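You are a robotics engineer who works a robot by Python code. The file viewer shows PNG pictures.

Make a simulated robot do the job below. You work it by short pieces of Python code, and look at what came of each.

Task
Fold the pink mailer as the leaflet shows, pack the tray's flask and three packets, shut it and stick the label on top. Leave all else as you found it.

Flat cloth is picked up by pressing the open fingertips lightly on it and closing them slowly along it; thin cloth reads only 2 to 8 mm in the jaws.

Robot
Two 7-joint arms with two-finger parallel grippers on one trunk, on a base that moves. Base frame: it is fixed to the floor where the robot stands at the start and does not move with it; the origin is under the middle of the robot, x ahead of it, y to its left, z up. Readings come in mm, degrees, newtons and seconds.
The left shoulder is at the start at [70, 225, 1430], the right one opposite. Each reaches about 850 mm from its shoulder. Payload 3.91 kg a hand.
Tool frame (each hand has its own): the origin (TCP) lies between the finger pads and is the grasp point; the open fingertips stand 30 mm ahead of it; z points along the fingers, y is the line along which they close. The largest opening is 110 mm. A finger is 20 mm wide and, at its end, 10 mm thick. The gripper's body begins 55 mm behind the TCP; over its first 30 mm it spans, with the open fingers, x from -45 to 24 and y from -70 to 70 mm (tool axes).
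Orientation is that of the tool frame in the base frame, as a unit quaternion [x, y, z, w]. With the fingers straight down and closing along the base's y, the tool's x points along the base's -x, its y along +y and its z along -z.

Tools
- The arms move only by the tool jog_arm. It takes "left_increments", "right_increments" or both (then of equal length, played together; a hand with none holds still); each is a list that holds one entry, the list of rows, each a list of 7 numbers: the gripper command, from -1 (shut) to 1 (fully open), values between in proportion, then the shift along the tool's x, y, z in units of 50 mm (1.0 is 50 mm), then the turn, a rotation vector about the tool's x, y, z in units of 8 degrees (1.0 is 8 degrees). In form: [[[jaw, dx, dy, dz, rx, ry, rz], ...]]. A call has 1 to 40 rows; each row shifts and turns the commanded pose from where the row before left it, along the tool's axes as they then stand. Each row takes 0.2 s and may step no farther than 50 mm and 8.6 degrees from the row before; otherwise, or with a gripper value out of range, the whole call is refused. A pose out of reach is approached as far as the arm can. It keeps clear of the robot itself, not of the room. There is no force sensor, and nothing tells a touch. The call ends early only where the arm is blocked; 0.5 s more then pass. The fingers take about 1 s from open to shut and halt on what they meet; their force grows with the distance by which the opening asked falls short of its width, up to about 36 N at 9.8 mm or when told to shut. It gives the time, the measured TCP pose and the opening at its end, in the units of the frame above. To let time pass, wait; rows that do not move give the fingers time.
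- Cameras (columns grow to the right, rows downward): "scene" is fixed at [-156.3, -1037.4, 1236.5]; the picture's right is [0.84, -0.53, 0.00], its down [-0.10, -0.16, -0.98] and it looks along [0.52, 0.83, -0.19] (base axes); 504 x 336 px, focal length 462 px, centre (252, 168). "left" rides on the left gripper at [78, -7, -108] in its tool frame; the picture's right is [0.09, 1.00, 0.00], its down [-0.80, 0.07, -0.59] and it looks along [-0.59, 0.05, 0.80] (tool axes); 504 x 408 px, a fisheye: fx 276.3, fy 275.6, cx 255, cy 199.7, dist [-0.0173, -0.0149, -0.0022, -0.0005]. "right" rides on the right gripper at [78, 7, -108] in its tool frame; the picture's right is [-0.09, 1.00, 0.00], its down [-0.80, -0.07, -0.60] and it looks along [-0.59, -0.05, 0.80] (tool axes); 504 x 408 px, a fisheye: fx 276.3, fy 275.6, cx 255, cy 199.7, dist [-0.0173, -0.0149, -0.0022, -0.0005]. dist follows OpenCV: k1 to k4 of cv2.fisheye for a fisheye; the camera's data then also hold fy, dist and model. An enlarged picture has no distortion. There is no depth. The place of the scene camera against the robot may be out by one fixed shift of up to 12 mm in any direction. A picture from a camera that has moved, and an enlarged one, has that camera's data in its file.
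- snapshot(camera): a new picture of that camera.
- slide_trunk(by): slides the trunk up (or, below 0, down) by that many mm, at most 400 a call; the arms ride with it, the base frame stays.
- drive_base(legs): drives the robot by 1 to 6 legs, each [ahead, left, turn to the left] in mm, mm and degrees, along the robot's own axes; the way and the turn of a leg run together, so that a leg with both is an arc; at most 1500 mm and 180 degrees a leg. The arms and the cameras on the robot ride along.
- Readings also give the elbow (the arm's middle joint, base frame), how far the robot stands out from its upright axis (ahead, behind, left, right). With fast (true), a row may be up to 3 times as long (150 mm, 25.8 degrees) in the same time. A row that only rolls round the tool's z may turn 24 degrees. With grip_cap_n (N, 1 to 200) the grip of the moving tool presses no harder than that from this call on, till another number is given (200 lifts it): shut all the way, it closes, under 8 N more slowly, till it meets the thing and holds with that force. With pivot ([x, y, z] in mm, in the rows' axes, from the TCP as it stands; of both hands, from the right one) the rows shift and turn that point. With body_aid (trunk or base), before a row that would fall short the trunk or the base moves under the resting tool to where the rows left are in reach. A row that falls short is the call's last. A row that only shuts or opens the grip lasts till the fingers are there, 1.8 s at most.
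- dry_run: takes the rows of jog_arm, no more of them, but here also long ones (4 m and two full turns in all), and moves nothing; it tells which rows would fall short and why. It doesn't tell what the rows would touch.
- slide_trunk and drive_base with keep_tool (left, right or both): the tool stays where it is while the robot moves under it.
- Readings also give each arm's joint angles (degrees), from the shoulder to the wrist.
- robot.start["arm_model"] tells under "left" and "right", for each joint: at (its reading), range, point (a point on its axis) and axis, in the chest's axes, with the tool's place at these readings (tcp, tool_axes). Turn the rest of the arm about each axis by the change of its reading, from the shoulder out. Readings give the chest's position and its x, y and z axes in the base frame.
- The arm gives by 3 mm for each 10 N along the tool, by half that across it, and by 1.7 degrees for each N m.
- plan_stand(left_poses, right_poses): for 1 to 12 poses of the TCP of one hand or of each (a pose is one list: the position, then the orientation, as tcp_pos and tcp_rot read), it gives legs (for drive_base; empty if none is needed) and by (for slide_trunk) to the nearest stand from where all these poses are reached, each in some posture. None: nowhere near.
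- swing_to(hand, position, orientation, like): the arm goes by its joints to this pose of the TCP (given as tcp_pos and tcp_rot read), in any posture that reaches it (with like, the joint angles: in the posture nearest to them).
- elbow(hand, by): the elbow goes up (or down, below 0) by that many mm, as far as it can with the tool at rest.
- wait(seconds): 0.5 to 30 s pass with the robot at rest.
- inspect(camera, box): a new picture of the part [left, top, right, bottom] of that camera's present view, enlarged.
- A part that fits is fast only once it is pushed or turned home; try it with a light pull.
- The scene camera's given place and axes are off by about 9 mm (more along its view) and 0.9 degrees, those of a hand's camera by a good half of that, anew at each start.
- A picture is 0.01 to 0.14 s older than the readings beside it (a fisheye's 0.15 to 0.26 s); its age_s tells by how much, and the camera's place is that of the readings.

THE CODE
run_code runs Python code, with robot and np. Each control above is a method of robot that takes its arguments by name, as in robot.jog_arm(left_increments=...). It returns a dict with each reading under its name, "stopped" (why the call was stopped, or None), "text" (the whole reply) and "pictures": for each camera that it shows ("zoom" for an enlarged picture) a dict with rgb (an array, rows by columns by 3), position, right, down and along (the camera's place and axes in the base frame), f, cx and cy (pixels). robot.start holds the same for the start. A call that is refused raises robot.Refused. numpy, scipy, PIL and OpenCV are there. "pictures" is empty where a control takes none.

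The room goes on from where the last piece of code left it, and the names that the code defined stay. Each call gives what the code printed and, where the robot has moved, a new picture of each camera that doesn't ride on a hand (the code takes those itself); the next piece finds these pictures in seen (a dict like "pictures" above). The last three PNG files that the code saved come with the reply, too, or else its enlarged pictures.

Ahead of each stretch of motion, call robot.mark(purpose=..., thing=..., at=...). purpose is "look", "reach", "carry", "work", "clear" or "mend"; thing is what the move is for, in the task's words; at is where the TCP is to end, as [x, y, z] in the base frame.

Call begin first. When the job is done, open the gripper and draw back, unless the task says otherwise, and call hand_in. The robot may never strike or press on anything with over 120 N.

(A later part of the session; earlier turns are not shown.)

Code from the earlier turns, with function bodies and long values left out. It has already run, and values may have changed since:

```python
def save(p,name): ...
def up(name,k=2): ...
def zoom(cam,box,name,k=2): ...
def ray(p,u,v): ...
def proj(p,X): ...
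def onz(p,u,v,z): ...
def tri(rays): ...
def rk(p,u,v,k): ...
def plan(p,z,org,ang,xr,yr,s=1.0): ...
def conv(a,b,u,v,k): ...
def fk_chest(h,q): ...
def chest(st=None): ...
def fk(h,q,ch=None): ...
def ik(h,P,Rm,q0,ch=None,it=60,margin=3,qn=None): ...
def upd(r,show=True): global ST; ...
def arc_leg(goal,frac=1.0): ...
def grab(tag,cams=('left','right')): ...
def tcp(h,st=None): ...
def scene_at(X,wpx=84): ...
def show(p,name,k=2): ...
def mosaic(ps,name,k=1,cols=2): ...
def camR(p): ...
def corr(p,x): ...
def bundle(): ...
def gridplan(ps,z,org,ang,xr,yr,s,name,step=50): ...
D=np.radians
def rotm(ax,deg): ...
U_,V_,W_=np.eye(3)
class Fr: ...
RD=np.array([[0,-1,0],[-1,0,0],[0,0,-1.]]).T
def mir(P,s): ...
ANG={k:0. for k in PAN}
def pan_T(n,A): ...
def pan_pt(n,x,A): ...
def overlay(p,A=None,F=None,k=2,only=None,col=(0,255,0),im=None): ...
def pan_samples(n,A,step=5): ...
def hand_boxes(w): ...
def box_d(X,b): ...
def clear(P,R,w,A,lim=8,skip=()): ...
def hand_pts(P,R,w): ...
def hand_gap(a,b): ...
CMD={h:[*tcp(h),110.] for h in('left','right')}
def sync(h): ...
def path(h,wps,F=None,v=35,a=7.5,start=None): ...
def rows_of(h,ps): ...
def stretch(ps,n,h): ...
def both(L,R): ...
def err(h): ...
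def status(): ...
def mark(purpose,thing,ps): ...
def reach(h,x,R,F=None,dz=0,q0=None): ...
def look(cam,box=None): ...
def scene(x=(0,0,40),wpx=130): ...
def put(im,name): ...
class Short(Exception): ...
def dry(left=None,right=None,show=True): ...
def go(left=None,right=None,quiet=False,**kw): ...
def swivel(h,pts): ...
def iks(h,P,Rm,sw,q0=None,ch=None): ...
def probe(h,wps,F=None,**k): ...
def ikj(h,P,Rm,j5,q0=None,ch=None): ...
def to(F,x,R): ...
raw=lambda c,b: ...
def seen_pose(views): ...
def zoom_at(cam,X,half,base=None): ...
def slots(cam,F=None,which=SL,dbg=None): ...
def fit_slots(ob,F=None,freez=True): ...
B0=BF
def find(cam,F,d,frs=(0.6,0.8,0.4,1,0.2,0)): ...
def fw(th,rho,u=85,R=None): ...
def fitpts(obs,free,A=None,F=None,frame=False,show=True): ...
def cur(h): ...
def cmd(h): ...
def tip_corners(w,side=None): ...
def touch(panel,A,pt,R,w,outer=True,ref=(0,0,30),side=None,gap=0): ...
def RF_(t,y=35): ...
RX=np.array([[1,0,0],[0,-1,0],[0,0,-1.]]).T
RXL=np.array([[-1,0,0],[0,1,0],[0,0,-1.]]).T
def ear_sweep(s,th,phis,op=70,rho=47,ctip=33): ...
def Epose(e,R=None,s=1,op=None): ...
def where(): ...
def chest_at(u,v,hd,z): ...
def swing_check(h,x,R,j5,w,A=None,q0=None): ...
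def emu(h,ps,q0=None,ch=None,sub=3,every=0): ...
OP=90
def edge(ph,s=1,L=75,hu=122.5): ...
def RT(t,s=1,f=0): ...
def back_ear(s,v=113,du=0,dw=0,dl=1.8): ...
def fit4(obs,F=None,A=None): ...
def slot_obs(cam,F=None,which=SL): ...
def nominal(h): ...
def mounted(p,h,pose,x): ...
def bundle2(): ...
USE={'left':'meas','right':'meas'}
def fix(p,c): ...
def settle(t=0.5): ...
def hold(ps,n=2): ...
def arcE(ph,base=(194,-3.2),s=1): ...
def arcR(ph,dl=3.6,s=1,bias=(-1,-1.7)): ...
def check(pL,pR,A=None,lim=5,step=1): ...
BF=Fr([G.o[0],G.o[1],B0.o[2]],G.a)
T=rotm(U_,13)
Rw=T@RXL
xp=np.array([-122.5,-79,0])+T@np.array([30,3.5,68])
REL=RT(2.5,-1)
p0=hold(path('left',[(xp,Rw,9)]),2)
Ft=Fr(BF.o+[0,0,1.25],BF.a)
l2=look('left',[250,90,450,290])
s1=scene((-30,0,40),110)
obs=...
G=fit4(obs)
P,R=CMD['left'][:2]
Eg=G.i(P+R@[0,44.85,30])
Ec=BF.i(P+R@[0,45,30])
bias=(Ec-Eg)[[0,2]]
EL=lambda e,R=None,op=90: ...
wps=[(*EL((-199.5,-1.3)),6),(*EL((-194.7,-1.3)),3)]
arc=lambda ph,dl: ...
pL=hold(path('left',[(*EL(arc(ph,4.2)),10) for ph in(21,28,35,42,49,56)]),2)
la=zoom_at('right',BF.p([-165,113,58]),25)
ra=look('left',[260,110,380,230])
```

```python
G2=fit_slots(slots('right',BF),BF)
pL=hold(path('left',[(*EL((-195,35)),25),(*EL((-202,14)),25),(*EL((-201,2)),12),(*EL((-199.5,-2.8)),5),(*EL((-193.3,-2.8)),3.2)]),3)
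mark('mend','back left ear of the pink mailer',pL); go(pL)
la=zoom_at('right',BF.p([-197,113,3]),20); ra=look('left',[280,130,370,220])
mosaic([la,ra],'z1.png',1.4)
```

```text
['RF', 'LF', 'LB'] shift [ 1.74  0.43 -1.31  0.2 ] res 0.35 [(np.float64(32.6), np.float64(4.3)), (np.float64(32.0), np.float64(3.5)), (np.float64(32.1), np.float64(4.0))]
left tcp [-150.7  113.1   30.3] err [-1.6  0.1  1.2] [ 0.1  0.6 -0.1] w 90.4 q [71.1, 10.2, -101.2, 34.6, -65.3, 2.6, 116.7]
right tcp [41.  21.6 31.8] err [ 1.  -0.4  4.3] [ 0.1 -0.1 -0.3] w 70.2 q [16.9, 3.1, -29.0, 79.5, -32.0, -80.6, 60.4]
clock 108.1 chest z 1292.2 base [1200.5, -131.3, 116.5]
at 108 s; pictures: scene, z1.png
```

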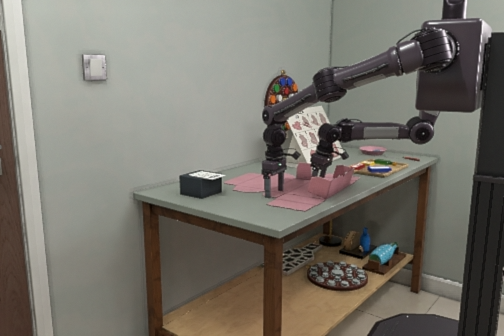

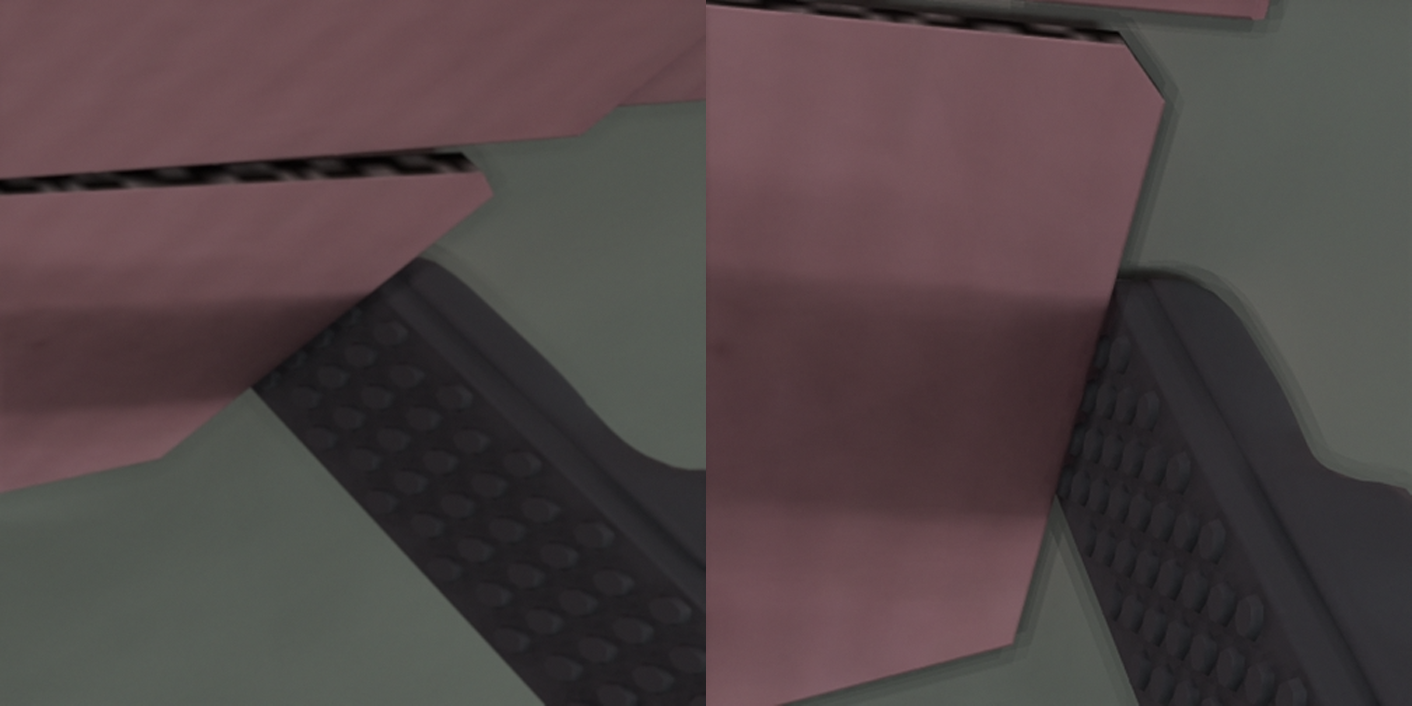

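```python
pL=hold(path('left',[(*EL(arc(ph,4.8)+[0,-1]),10) for ph in(3,7,13,20,28,35,42,49,56)]),2)
mark('work','back left ear of the pink mailer',pL); go(pL)
la=zoom_at('right',BF.p([-165,113,58]),25); ra=look('left',[260,110,380,230])
mosaic([la,ra],'z1.png',1.4)
```

```text
left tcp [-120.6  112.3   89.3] err [-2.  -0.7  0.9] [ 0.3  0.1 -0. ] w 90.0 q [77.1, 12.6, -99.3, 45.7, -71.0, 1.1, 124.3]
right tcp [41.  21.7 31.8] err [ 1.  -0.3  4.3] [ 0.1 -0.1 -0.3] w 70.2 q [16.9, 3.1, -29.0, 79.6, -32.1, -80.8, 60.4]
clock 110.4 chest z 1291.7 base [1200.5, -131.3, 116.5]
at 110 s; pictures: scene, z1.png
```

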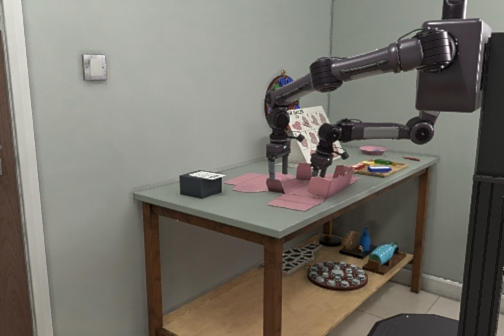

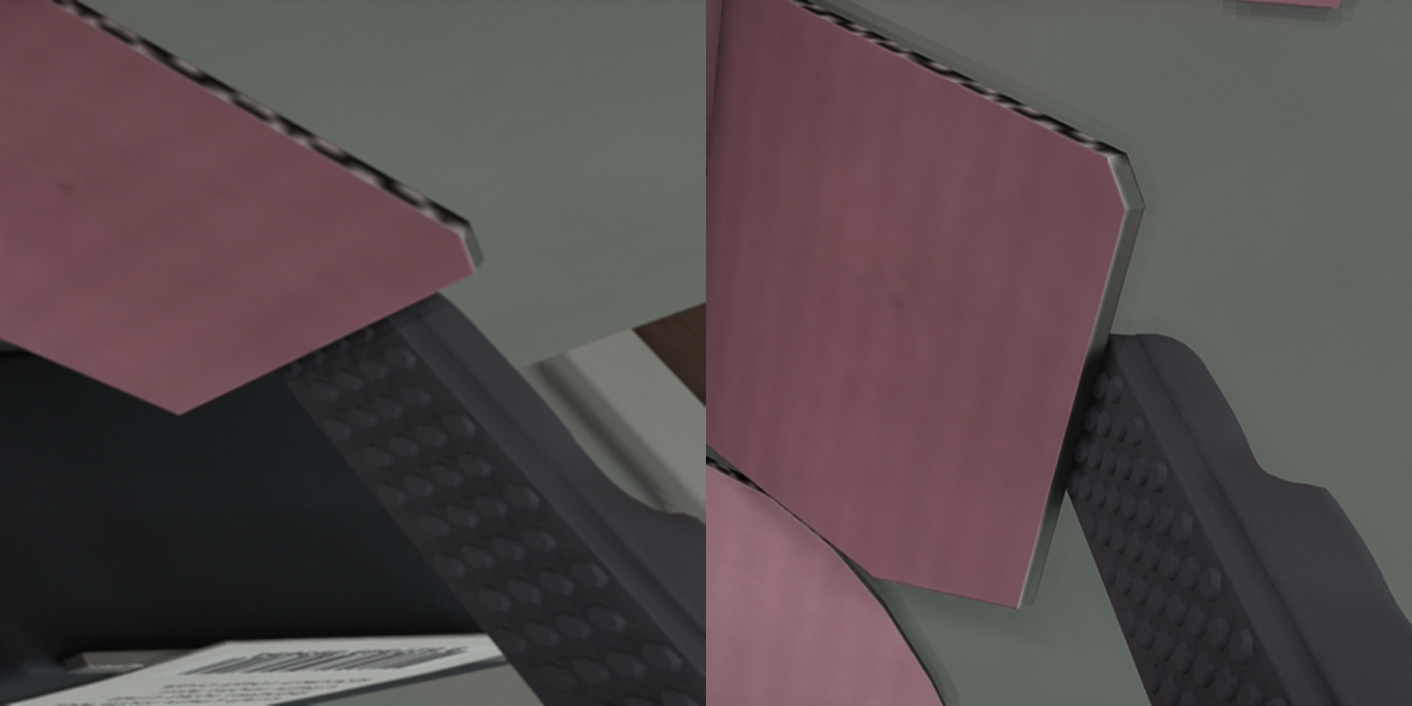

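```python
a,b,c=back_ear(-1,du=1.0,dw=-1.0)
pL=path('left',[a[-1]]); pL+=hold(path('left',b,start=pL[-1]),4); pL+=hold(path('left',c,start=pL[-1]),2)
pL+=path('left',[c[2],c[1],c[0],([-122.5,127,82],RD,30,15)],start=pL[-1]); pL=hold(pL,2)
mark('work','back left ear of the pink mailer',pL); go(pL)
G=fit_slots(slots('right',BF),BF)
put(overlay(look('left'),dict(ANG,earBL=92),k=2),'z1.png')
s1=scene((-60,60,40),90); put(overlay(s1,dict(ANG,earBL=92),k=2),'z2.png')
```

```text
left tcp [-121.4  128.2   82.3] err [1.1 1.2 0.3] [ 0.2 -0.  -0.1] w 30.2 q [76.2, 6.1, -100.1, 33.6, -71.8, 1.7, 119.3]
right tcp [40.9 21.8 31.8] err [ 0.9 -0.2  4.3] [ 0.1 -0.1 -0.3] w 70.2 q [16.9, 3.1, -29.0, 79.6, -32.1, -80.8, 60.4]
clock 115.5 chest z 1291.8 base [1200.5, -131.3, 116.5]
['RF', 'LF', 'LB'] shift [ 1.71  0.55 -1.3   0.2 ] res 0.35 [(np.float64(32.6), np.float64(4.3)), (np.float64(32.2), np.float64(3.5)), (np.float64(32.1), np.float64(4.0))]
at 116 s; pictures: scene, z1.png, z2.png
```

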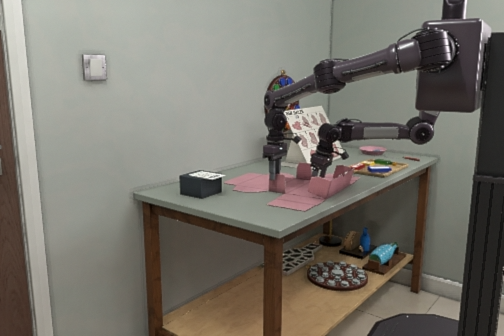

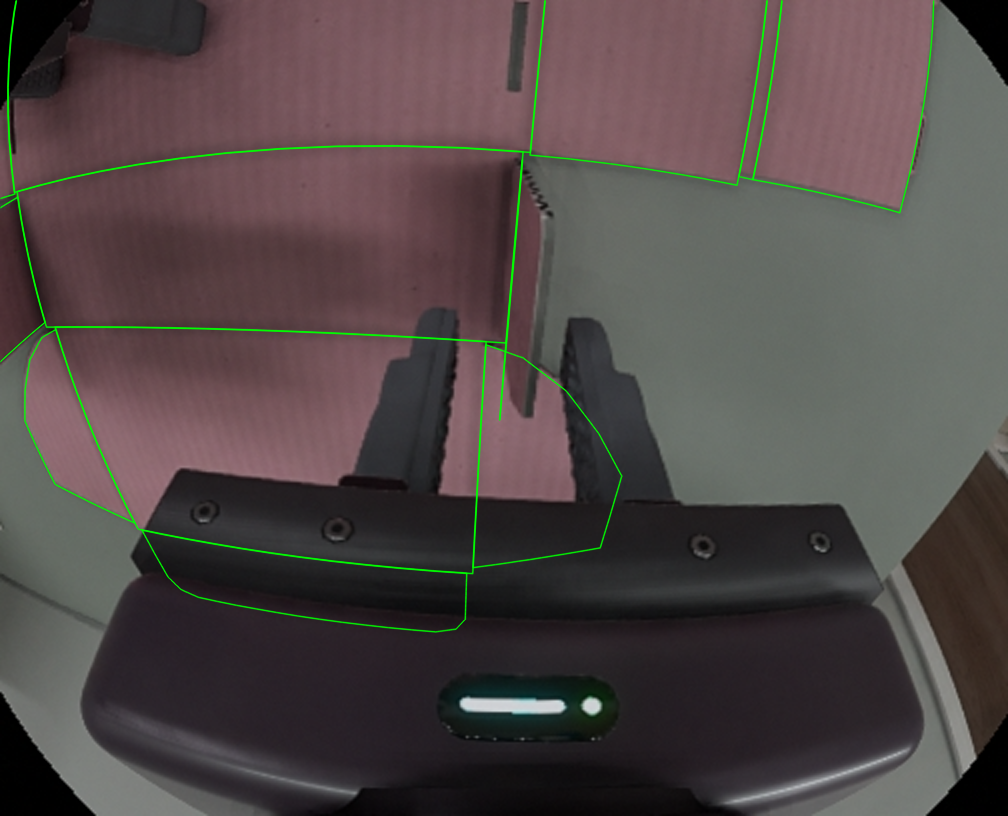

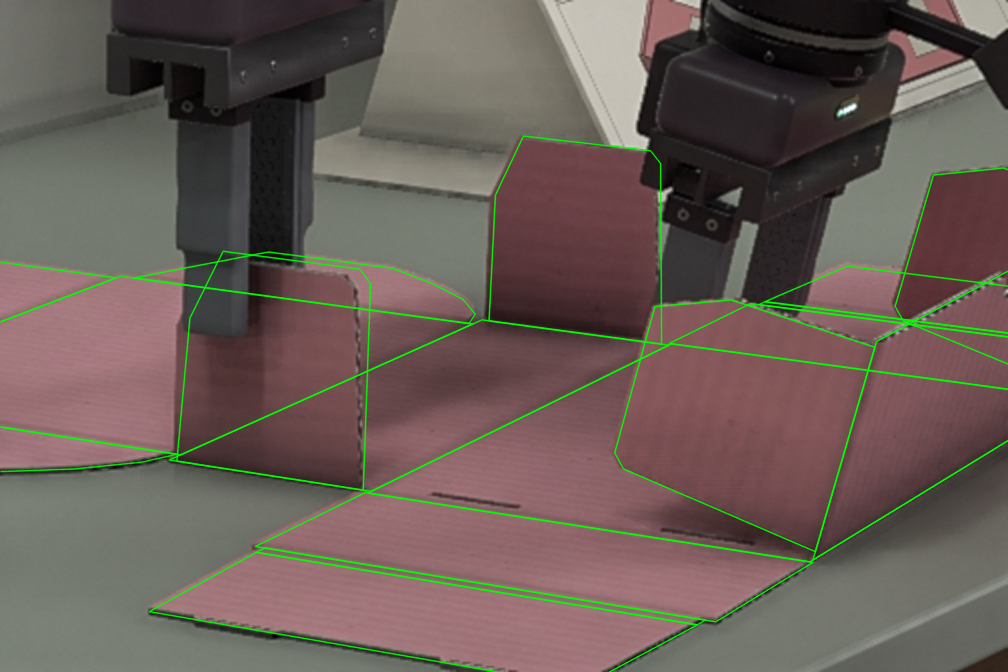

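```python
BF=Fr([G.o[0],G.o[1],B0.o[2]],G.a); ANG['earBL']=88
x,R=cmd('left'); a0,b0=x[1]-79,x[2]-20; print(x,a0,b0)
def crank(th,u=-122.5,op=0):
    R=rotm(U_,0.28*th)@RD; p=np.array([u,79+a0*np.cos(D(th))-b0*np.sin(D(th)),a0*np.sin(D(th))+b0*np.cos(D(th))]); return (p-R@[0,0,20],R,op)
p0=hold(path('left',[crank(0,op=7)]),3); mark('work','back wall of the pink mailer',p0); go(p0,quiet=True)
p0=path('left',[crank(0)]); go(hold(p0,4),grip_cap_n=10)
ths=np.arange(4,90,6.); pL=hold(path('left',[(*crank(t),12) for t in ths]),2)
for t in(40,70,88): print(t,clear(*crank(t,op=2.5),dict(ANG,back=t,earBL=90),lim=10,skip=['earBL']),clear(*cur('right'),70,dict(ANG,back=t),lim=15,skip=['floor']))
dry(pL)
```

```text
[-123.76023538  126.88868833   82.        ] 47.88868833444285 62.0
left tcp [-123.2  128.8   80.6] err [-0.7  1.9 -1.4] [ 0.1 -0.2 -0.3] w 2.1 q [76.2, 5.8, -100.1, 33.4, -71.8, 1.8, 119.3]
right tcp [39.3 21.1 31.8] err [ 0.9 -0.2  4.3] [ 0.1 -0.1 -0.3] w 70.2 q [16.9, 3.1, -29.0, 79.6, -32.0, -80.8, 60.4]
clock 117.8 chest z 1291.5 base [1200.5, -131.3, 116.5]
40 {} {}
70 {} {}
88 {} {}
every row is in reach
at 118 s; pictures: scene
```

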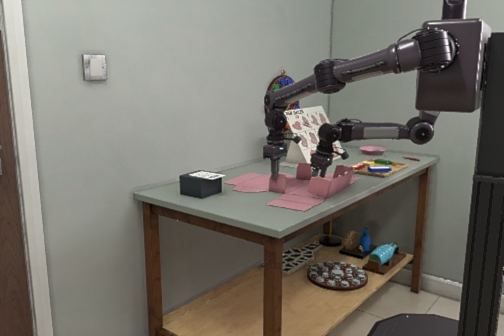

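```python
mark('work','back wall of the pink mailer',pL); go(pL)
A=dict(ANG,back=88,earBL=90)
s1=scene((0,40,130),170); put(overlay(s1,A,k=2),'z2.png')
mosaic([overlay(look('left'),A,k=1.5),overlay(look('right'),A,k=1.5)],'z1.png')
```

```text
left tcp [-123.7    8.7   72.7] err [-1.2 -1.7  4.5] [ 0.6 -0.2  0.6] w 3.2 q [72.0, 36.6, -104.7, 98.8, -51.2, -39.4, 143.9]
right tcp [38.3 20.1 32.5] err [-0.  -1.2  5. ] [0.1 0.  0. ] w 70.4 q [17.1, 3.0, -29.0, 79.0, -32.1, -80.5, 60.3]
clock 121.3 chest z 1292.6 base [1200.5, -131.4, 116.5]
at 121 s; pictures: scene, z2.png, z1.png
```

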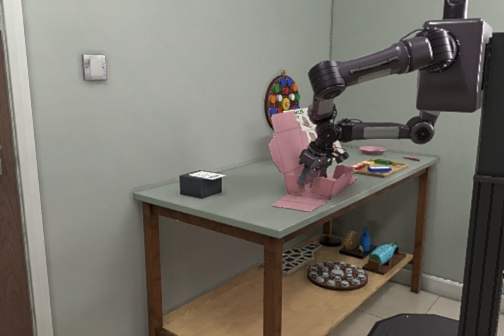

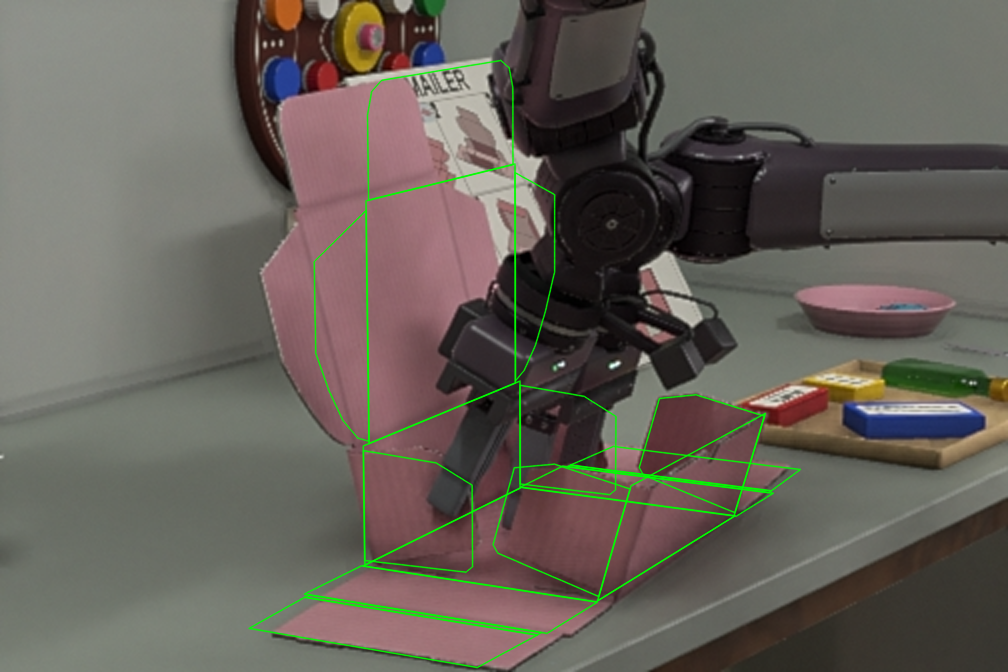

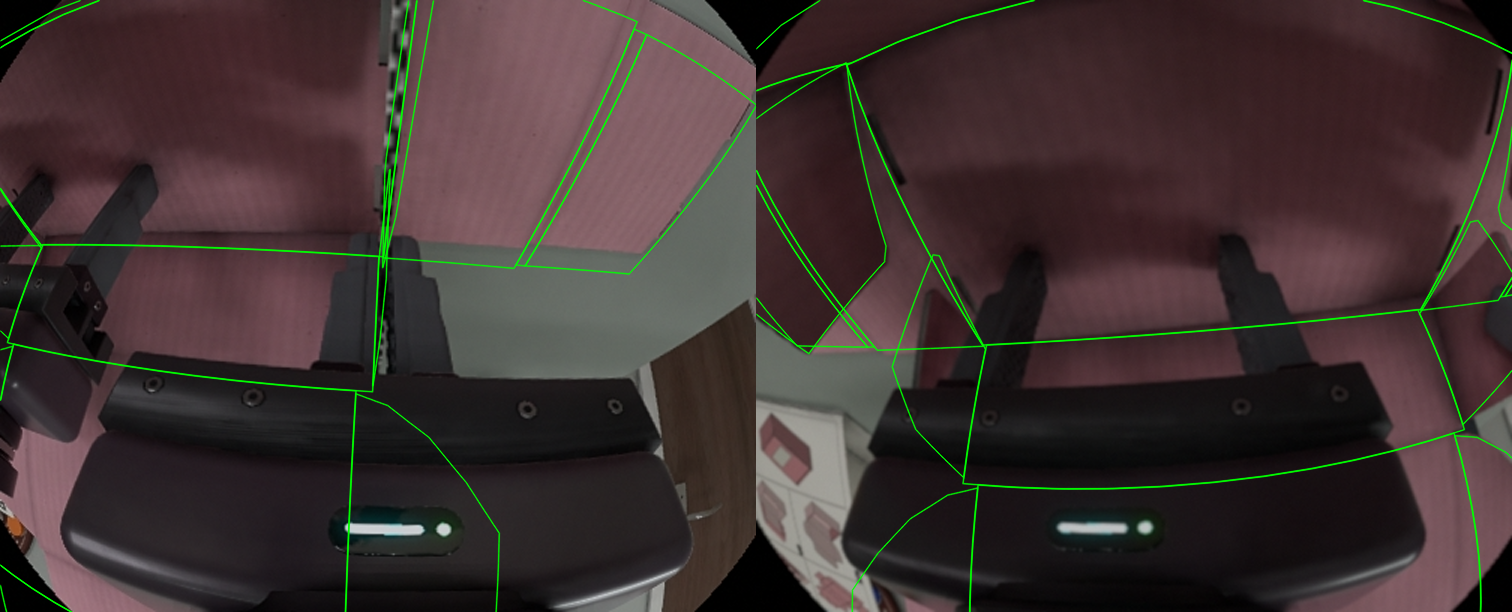

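```python
USE['left']='meas'
s2=scene((-122,20,40),60); show(s2,'z1.png',3)
l1=look('left',[180,0,360,180]); show(l1,'z2.png')
r1=look('right',[20,40,220,260]); show(r1,'z3.png')
```

```text
at 121 s; pictures: z1.png, z2.png, z3.png
```

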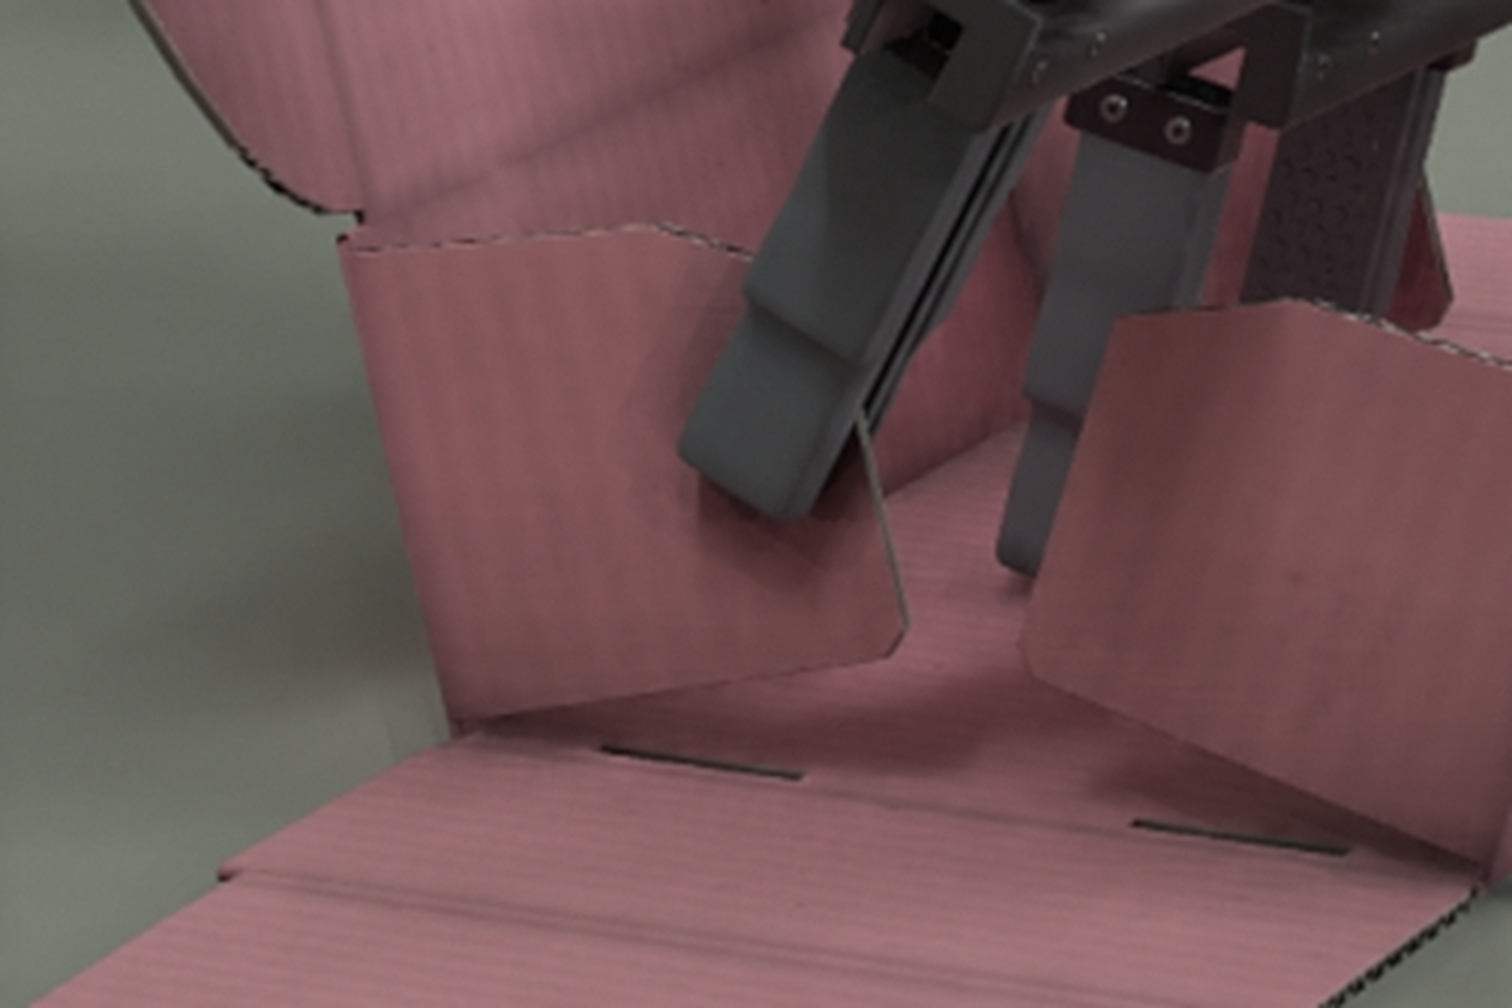

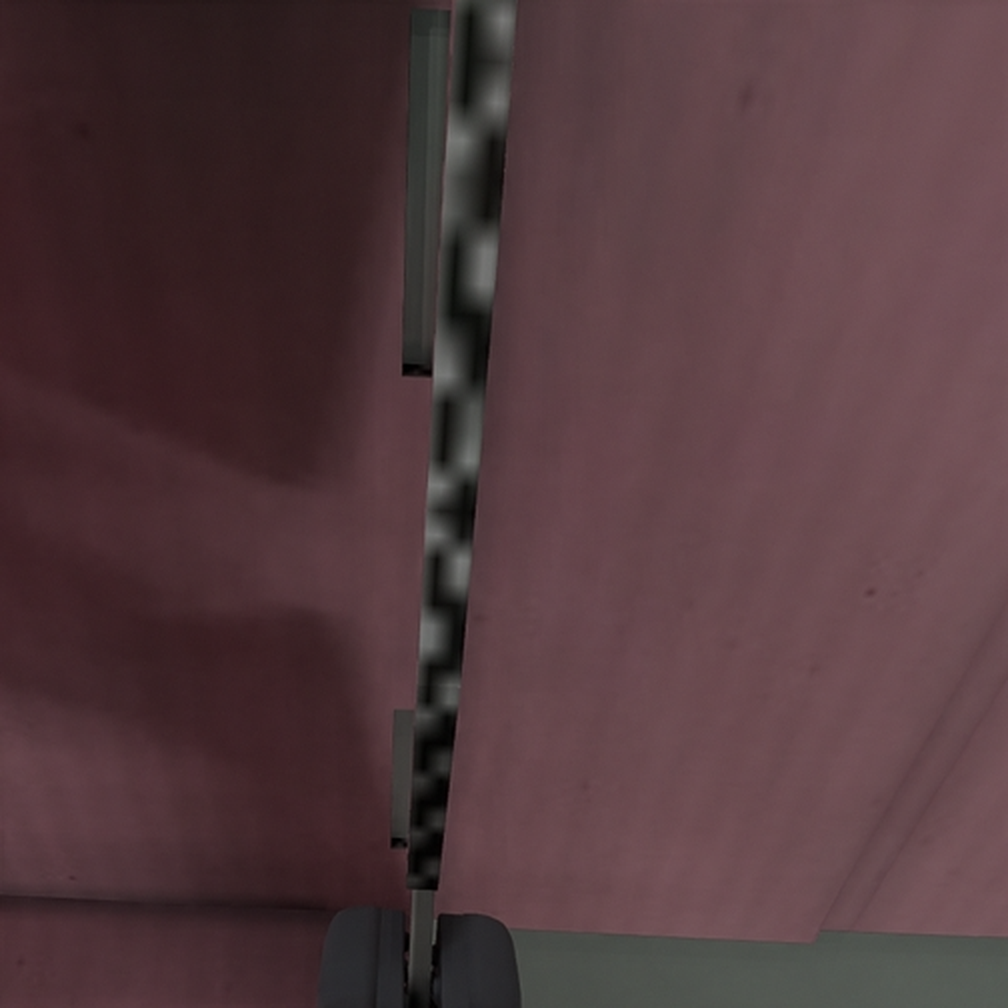

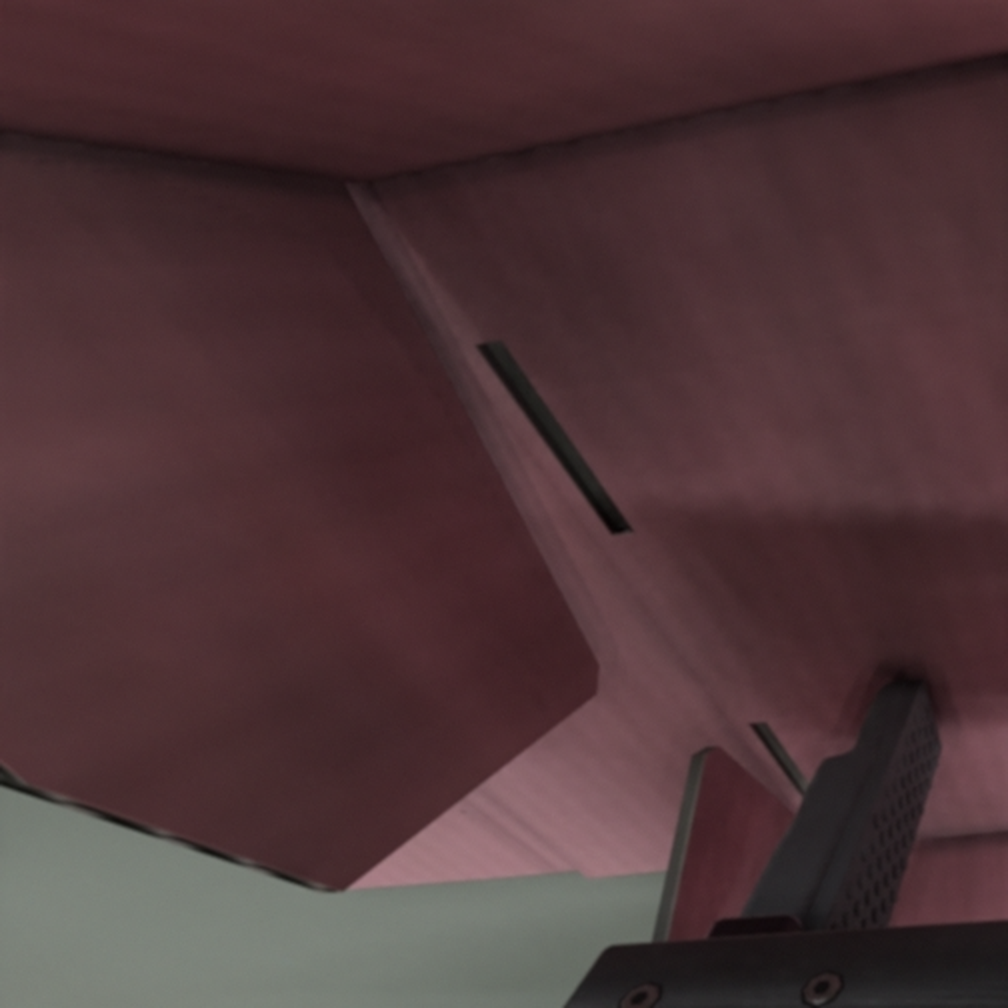

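```python
def fl(u,v): return (u,v,1.25)
obs=[(s2,3,'back',(-122.5,156.5),(340,238)),(s2,3,'earBL',(-197.5,86),(907,632)),(s2,3,'earBL',(-173,150),(650,225)),(s2,3,'floor',fl(-202.5,80),(220,868)),
(s2,3,'floor',fl(-119.3,58),(603,749)),(s2,3,'floor',fl(-119.3,25.5),(802,777)),(s2,3,'floor',fl(-119.3,-25.5),(1132,823)),(s2,3,'floor',fl(-119.3,-58),(1348,852)),
(s2,3,'earFL',(-197.5,-138),(1115,320)),(s2,3,'earFL',(-173,-150),(1290,298)),(s2,3,'earFL',(-197.5,-86),(1020,645)),
(r1,2,'floor',fl(119.3,-58),(489,343)),(r1,2,'floor',fl(119.3,-25.5),(623,532)),(r1,2,'floor',fl(119.3,25.5),(758,724)),(r1,2,'earFR',(197.5,-86),(597,692)),(r1,2,'earFR',(197.5,-138),(345,889)),(r1,2,'earBR',(197.5,86),(695,757)),
(l1,2,'floor',fl(-117,-25.5),(402,376)),(l1,2,'floor',fl(-117,58),(390,848)),(l1,2,'floor',fl(-202.5,80),(814,941)),
(s1,2,'lid',(-114.5,311),(293,208)),(s1,2,'dustL',(-184.5,282),(262,272))]
A,G=fitpts(obs,['back','front','earBL','earFL','earFR','earBR','lid'],dict(ANG,back=75,earBL=90),frame=True)
ANG.update(A); BF=G; status(); where()
x,R=cur('left'); Rp,t=pan_T('earBL',ANG); print('tip on ear (flat)',((x+R@[0,0,30]-t)@Rp).round(1),'finger dir',(R[:,2]@Rp).round(2))
put(overlay(s1,k=3),'z1.png')
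```

```text
{'back': np.float64(74.3), 'front': np.float64(75.8), 'earBL': np.float64(87.4), 'earFL': np.float64(90.2), 'earFR': np.float64(87.5), 'earBR': np.float64(95.0), 'lid': np.float64(-0.3)} [-0.6 -5.   2.8] res [0.6 0.8 0.4 1.7 0.5 0.9 0.9 0.6 0.2 0.7 0.6 0.1 0.2 0.  0.2 0.8 0.2 1.5
 1.6 1.6 2.6 2.5]
left tcp [-122.3   19.6   72.7] err [-1.3 -1.7  4.5] [ 0.6 -0.3  0.6] w 3.2 q [72.0, 36.6, -104.7, 98.8, -51.2, -39.4, 143.9]
right tcp [40.1 23.2 32.5] err [-0.1 -1.2  5. ] [0.1 0.  0. ] w 70.4 q [17.1, 3.0, -29.0, 79.0, -32.1, -80.5, 60.3]
clock 121.3 chest z 1292.6 base [1200.5, -131.4, 116.5]
robot in box frame [ -27. -482.] -3.3 shoulders [[-246.0, -402.0, 511.0], [203.0, -427.0, 511.0]] gap to table edge -331
tip on ear (flat) [-179.6  110.2    3.5] finger dir [ 0.66 -0.76 -0.01]
at 121 s; pictures: z1.png
```

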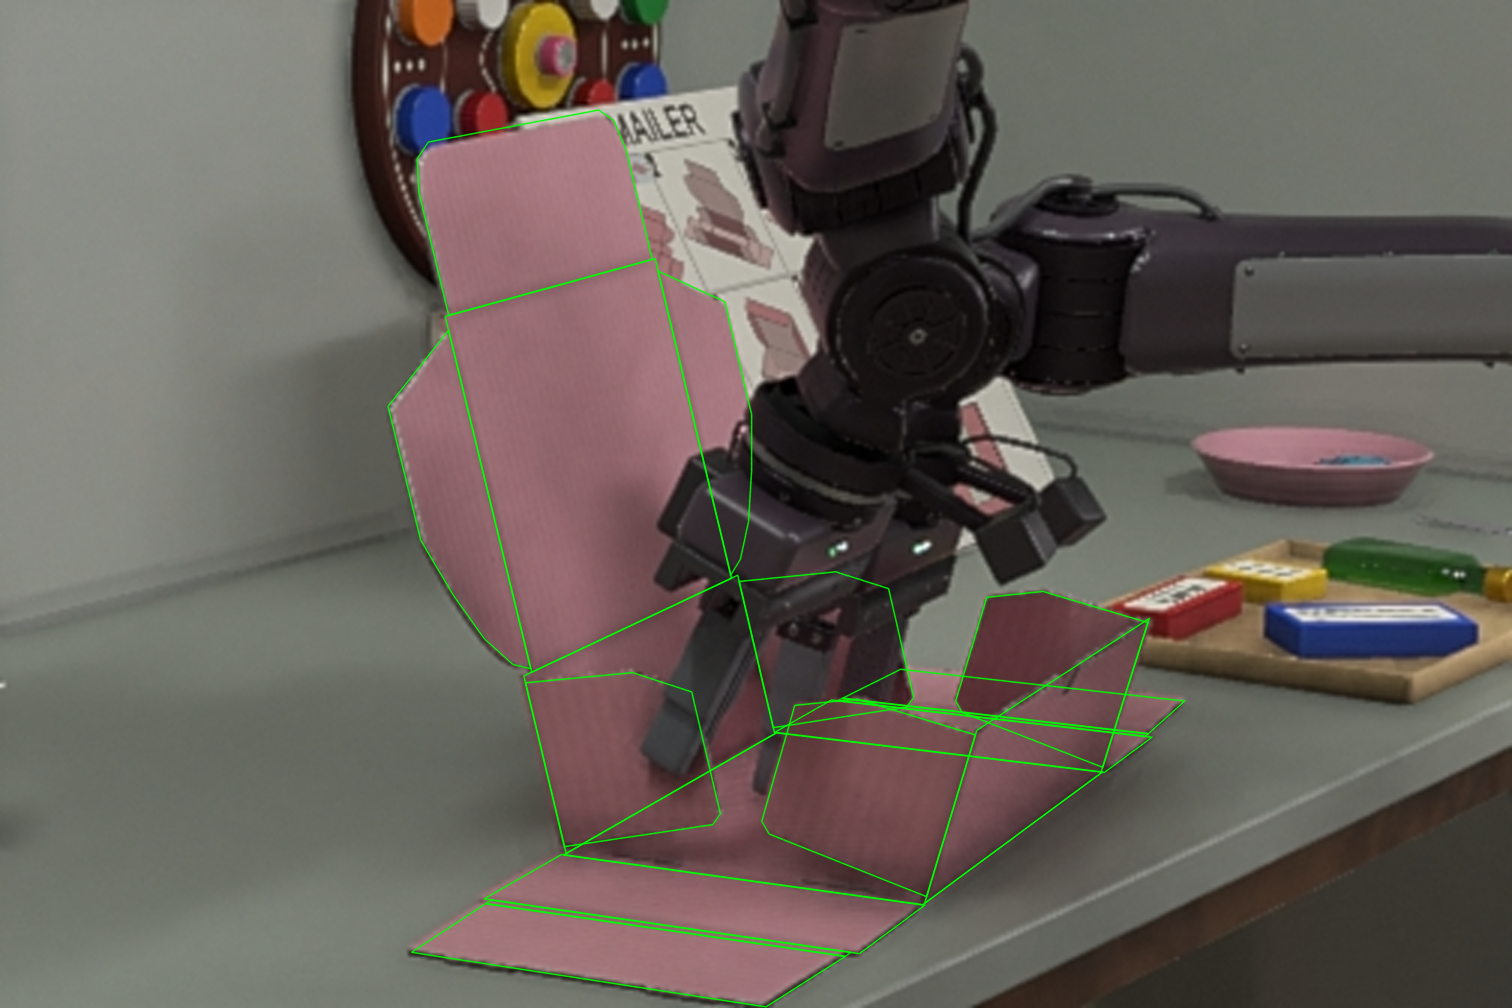

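```python
x,R=cur('left'); xc,Rc=cmd('left'); piv=np.array([0,0,9.]); p0=x+R@piv; H=np.array([0,79,0.]); wps=[]
for k,dth in enumerate((4,8,12,16.5)):
    Rn=rotm(W_,-2.8*0+0)@rotm(U_,dth*0.35)@Rc; p=H+rotm(U_,dth)@(p0-H)+[0,0,-1.5]
    wps.append((p-Rn@piv,Rn,0,6)); print(wps[-1][0].round(1),clear(*wps[-1][:2],3,dict(ANG,back=74.3+dth),lim=10,skip=['earBL']))
pL=hold(path('left',wps),2); mark('work','back wall of the pink mailer',pL); go(pL,grip_cap_n=6)
s2=scene((-122,20,40),70); put(overlay(s2,dict(ANG,back=90),k=3,only=['back','earBL','floor','sideL','earFL','lid']),'z1.png')
```

```text
[-122.3   15.2   67.1] {}
[-122.3   10.9   62.6] {}
[-122.3    6.9   57.9] {'earFL/fin+1': 5.1, 'earFL/fin-1': 4.5}
[-122.3    2.9   52.4] {'earFL/tip+1': 6.7, 'earFL/fin+1': 1.3, 'earFL/car+1': 6.7, 'earFL/tip-1': 6.4, 'earFL/fin-1': -0.8, 'earFL/car-1': 6.1, 'earFL/body': 4.2}
left tcp [-125.2    4.3   54.1] err [-2.9  1.4  1.7] [ 0.5 -0.2  0.2] w 2.8 q [69.6, 38.4, -109.7, 102.5, -39.6, -48.3, 139.0]
right tcp [40.2 23.3 32.5] err [-0.  -1.1  5. ] [-0.1 -0.1 -0.1] w 70.4 q [16.9, 2.9, -28.8, 79.3, -32.3, -80.8, 60.3]
clock 123.4 chest z 1292.7 base [1200.5, -131.3, 116.5]
at 123 s; pictures: scene, z1.png
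```

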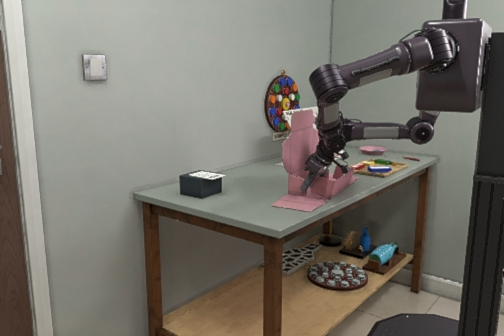

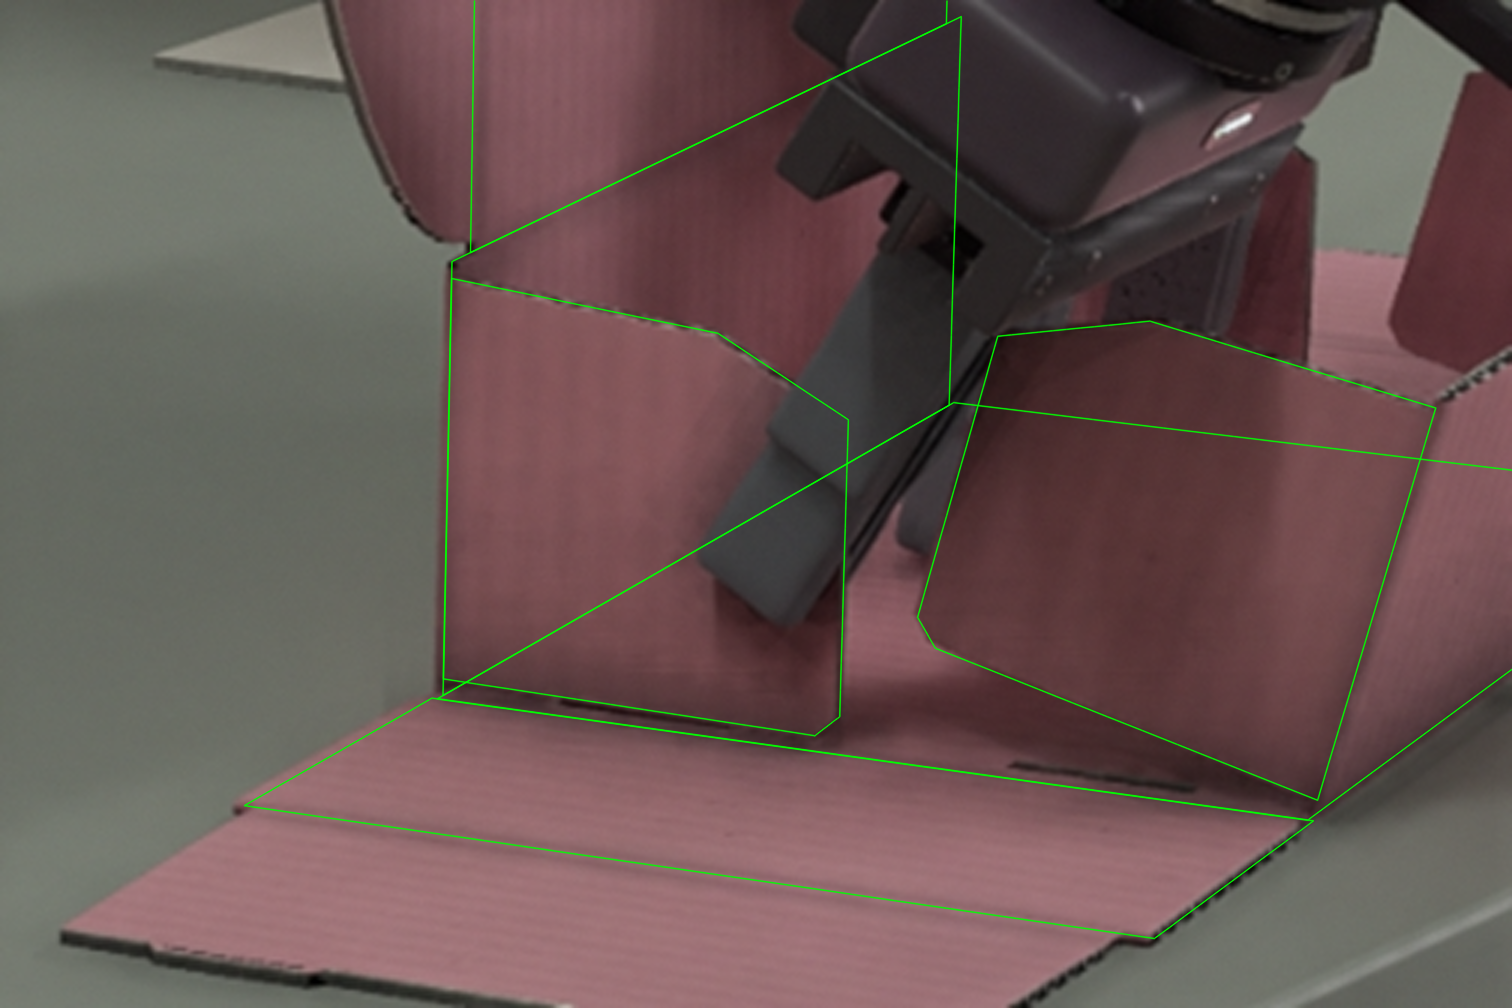

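```python
ANG.update(back=90.5)
xc,Rc=cmd('left'); Hh=np.array([-122.5,79,0]); wps=[]
for dy in(-5,-10,-15):
    Rz=rotm(W_,dy); wps.append((Hh+Rz@(xc-Hh)+[-1.5,0,0],Rz@Rc,0,8))
print(wps[-1][0],clear(*wps[-1][:2],3,dict(ANG,front=90,earBL=73),lim=10,skip=['earBL']),clear(*wps[-1][:2],3,dict(ANG,front=82,earBL=73),lim=10,skip=['earBL']))
pL=path('left',wps)
xr,Rr=cmd('right'); OPR=88
XA=np.array([116,-104+OPR/2,98.])
pR=path('right',[(xr+[0,-3,30],Rr,70),([62,-5,122],rotm(W_,20)@rotm(U_,9)@RD,80),([105,-52,126],rotm(W_,-12)@RX,OPR),(XA+[0,0,22],RX,OPR),(XA+[0,0,12],RX,OPR)],v=25)
check(None,pR,step=1); dry(pL); dry(None,pR+path('right',[(XA,RX,OPR),(XA+[0,23.5,0],RX,OPR)],start=pR[-1]))
```

```text
[-143.49004502    5.42805706   52.35181926] {'earFL/fin-1': 5.4} {'earFL/fin-1': 7.2, 'earFL/body': 8.9}
0 r [40. 23. 42.] 70 low 11 {} gap 39
1 r [40. 21. 58.] 70 low 26 {} gap 39
2 r [46. 15. 74.] 72 low 42 {} gap 47
3 r [51.  8. 90.] 75 low 58 {} gap 55
4 r [ 57.   2. 106.] 78 low 75 {} gap 62
5 r [ 62.  -5. 122.] 80 low 91 {} gap 69
6 r [ 67. -11. 122.] 81 low 91 {} gap 72
7 r [ 73. -17. 123.] 82 low 91 {} gap 78
8 r [ 78. -23. 124.] 83 low 92 {} gap 87
9 r [ 83. -28. 124.] 84 low 92 {} gap 97
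10 r [ 89. -34. 124.] 85 low 93 {} gap 103
11 r [ 94. -40. 125.] 86 low 94 {} gap 110
12 r [100. -46. 126.] 87 low 95 {} gap 118
13 r [105. -52. 126.] 88 low 96 {} gap 126
14 r [111. -56. 123.] 88 low 93 {} gap 132
15 r [116. -60. 120.] 88 low 90 {} gap 135
16 r [116. -60. 110.] 88 low 80 {} gap 134
every row is in reach
right hand would fall short: row 6, 7, 8, 9, 10, 11, 13, 14, 15, 16 (row 6: the arm would meet the robot's body; short by 18.0 mm and 6.0 degrees; another posture of the arm reaches the last pose; with body_aid the robot looks for a place from which the rows are in reach)
at 123 s; pictures: scene
```

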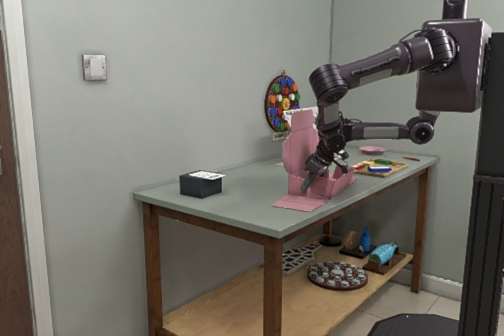

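```python
tR=14; RS=rotm(U_,tR)@RX; OPR=92
def near(v,w,u=116): return np.array([u,v,w])-RS@[0,OPR/2,30]
def tryR(wps,**k):
    ps=path('right',wps,**k); t=robot.dry_run(right_increments=[rows_of('right',ps[:40])])['text']; print(len(ps),t[:150]); return ps
tail=[(near(-97,62),RS,OPR),(near(-96,45),RS,OPR),(near(-80.5,45),RS,OPR),(near(-80.5,37),RS,OPR)]
for t1,s1_ in((14,0),(22,0),(14,10),(22,10),(30,0)):
    M=lambda y:rotm(V_,s1_)@rotm(U_,t1)@rotm(W_,y)@RD
    print(t1,s1_,end=' '); ps=tryR([(xr+[2,-3,30],Rr,70),([66,-8,120],M(15),80),([108,-52,130],M(78),OPR),(near(-97,85),RS,OPR)]+tail,v=25)
```

```text
14 0 20 right hand would fall short: row 8, 9, 10, 11, 12, 13, 14, 15, 16 (row 8: the arm would meet the robot's body; short by 7.0 mm and 7.0 degrees; anothe
22 0 20 every row is in reach
14 10 21 every row is in reach
22 10 21 every row is in reach
30 0 22 every row is in reach
at 123 s; pictures: scene
```

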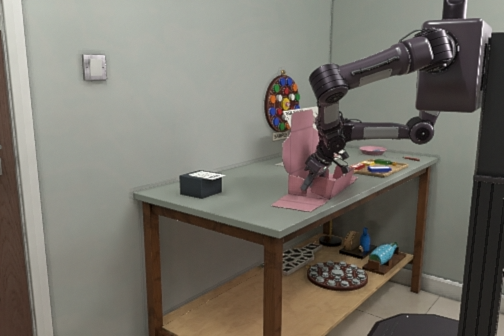

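```python
M=lambda y:rotm(U_,22)@rotm(W_,y)@RD
pR=path('right',[(xr+[2,-3,30],Rr,70),([66,-10,124],M(15),80),([108,-54,138],M(78),OPR),(near(-99,87),RS,OPR),(near(-99,62),RS,OPR)],v=25)
check(None,pR,dict(ANG,earBL=73),lim=8); dry(None,pR+path('right',tail[1:],start=pR[-1]))
```

```text
0 r [41. 23. 42.] 70 low 11 {} gap 40
1 r [42. 21. 58.] 70 low 26 {} gap 41
2 r [48. 14. 74.] 72 low 42 {} gap 48
3 r [54.  6. 91.] 75 low 57 {} gap 55
4 r [ 60.  -2. 107.] 78 low 72 {} gap 61
5 r [ 66. -10. 124.] 80 low 88 {} gap 68
6 r [ 71. -15. 126.] 81 low 87 {} gap 71
7 r [ 75. -20. 127.] 83 low 87 {} gap 77
8 r [ 80. -25. 129.] 84 low 86 {} gap 85
9 r [ 85. -30. 130.] 85 low 86 {} gap 94
10 r [ 89. -34. 132.] 87 low 86 {} gap 100
11 r [ 94. -39. 133.] 88 low 87 {} gap 106
12 r [ 99. -44. 135.] 89 low 87 {} gap 114
13 r [103. -49. 136.] 91 low 88 {} gap 123
14 r [108. -54. 138.] 92 low 89 {} gap 132
15 r [112. -58. 133.] 92 low 87 {} gap 139
16 r [116. -62. 127.] 92 low 85 {} gap 139
17 r [116. -62. 102.] 92 low 60 {'front/tip+1': 2.9, 'earFR/tip+1': 2.9} gap 135
every row is in reach
at 123 s; pictures: scene
```

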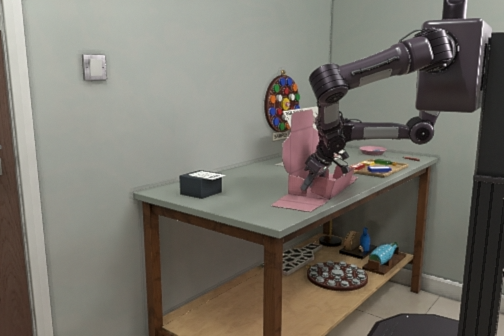

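```python
mark('work','back left ear of the pink mailer',pL); go(pL,quiet=True)
pR=path('right',[(xr+[2,-3,30],Rr,70),([66,-10,124],M(15),80),([108,-58,138],M(78),OPR),(near(-110,90),RS,OPR),(near(-106,72),RS,OPR)],v=25); pR=hold(pR,2)
mark('reach','front wall and back right ear of the pink mailer',pR); go(None,pR)
ANG['earBL']=73
r1=look('right'); put(overlay(r1,k=2),'z1.png')
s1=scene((0,0,60),120); put(overlay(s1,k=3),'z2.png')
```

```text
left tcp [-143.3    5.1   53.2] err [ 0.2 -0.4  0.8] [ 0.5 -0.2  0. ] w 2.8 q [75.7, 45.3, -119.0, 105.6, -25.2, -38.0, 117.8]
right tcp [118.6 -70.  110.7] err [ 2.6 -1.3 -1.6] [ 0.1 -0.4 -0.3] w 91.9 q [-7.5, 0.3, -10.2, 115.7, -37.6, -95.2, -46.0]
clock 129.8 chest z 1290.5 base [1200.5, -131.3, 116.5]
at 130 s; pictures: scene, z1.png, z2.png
```

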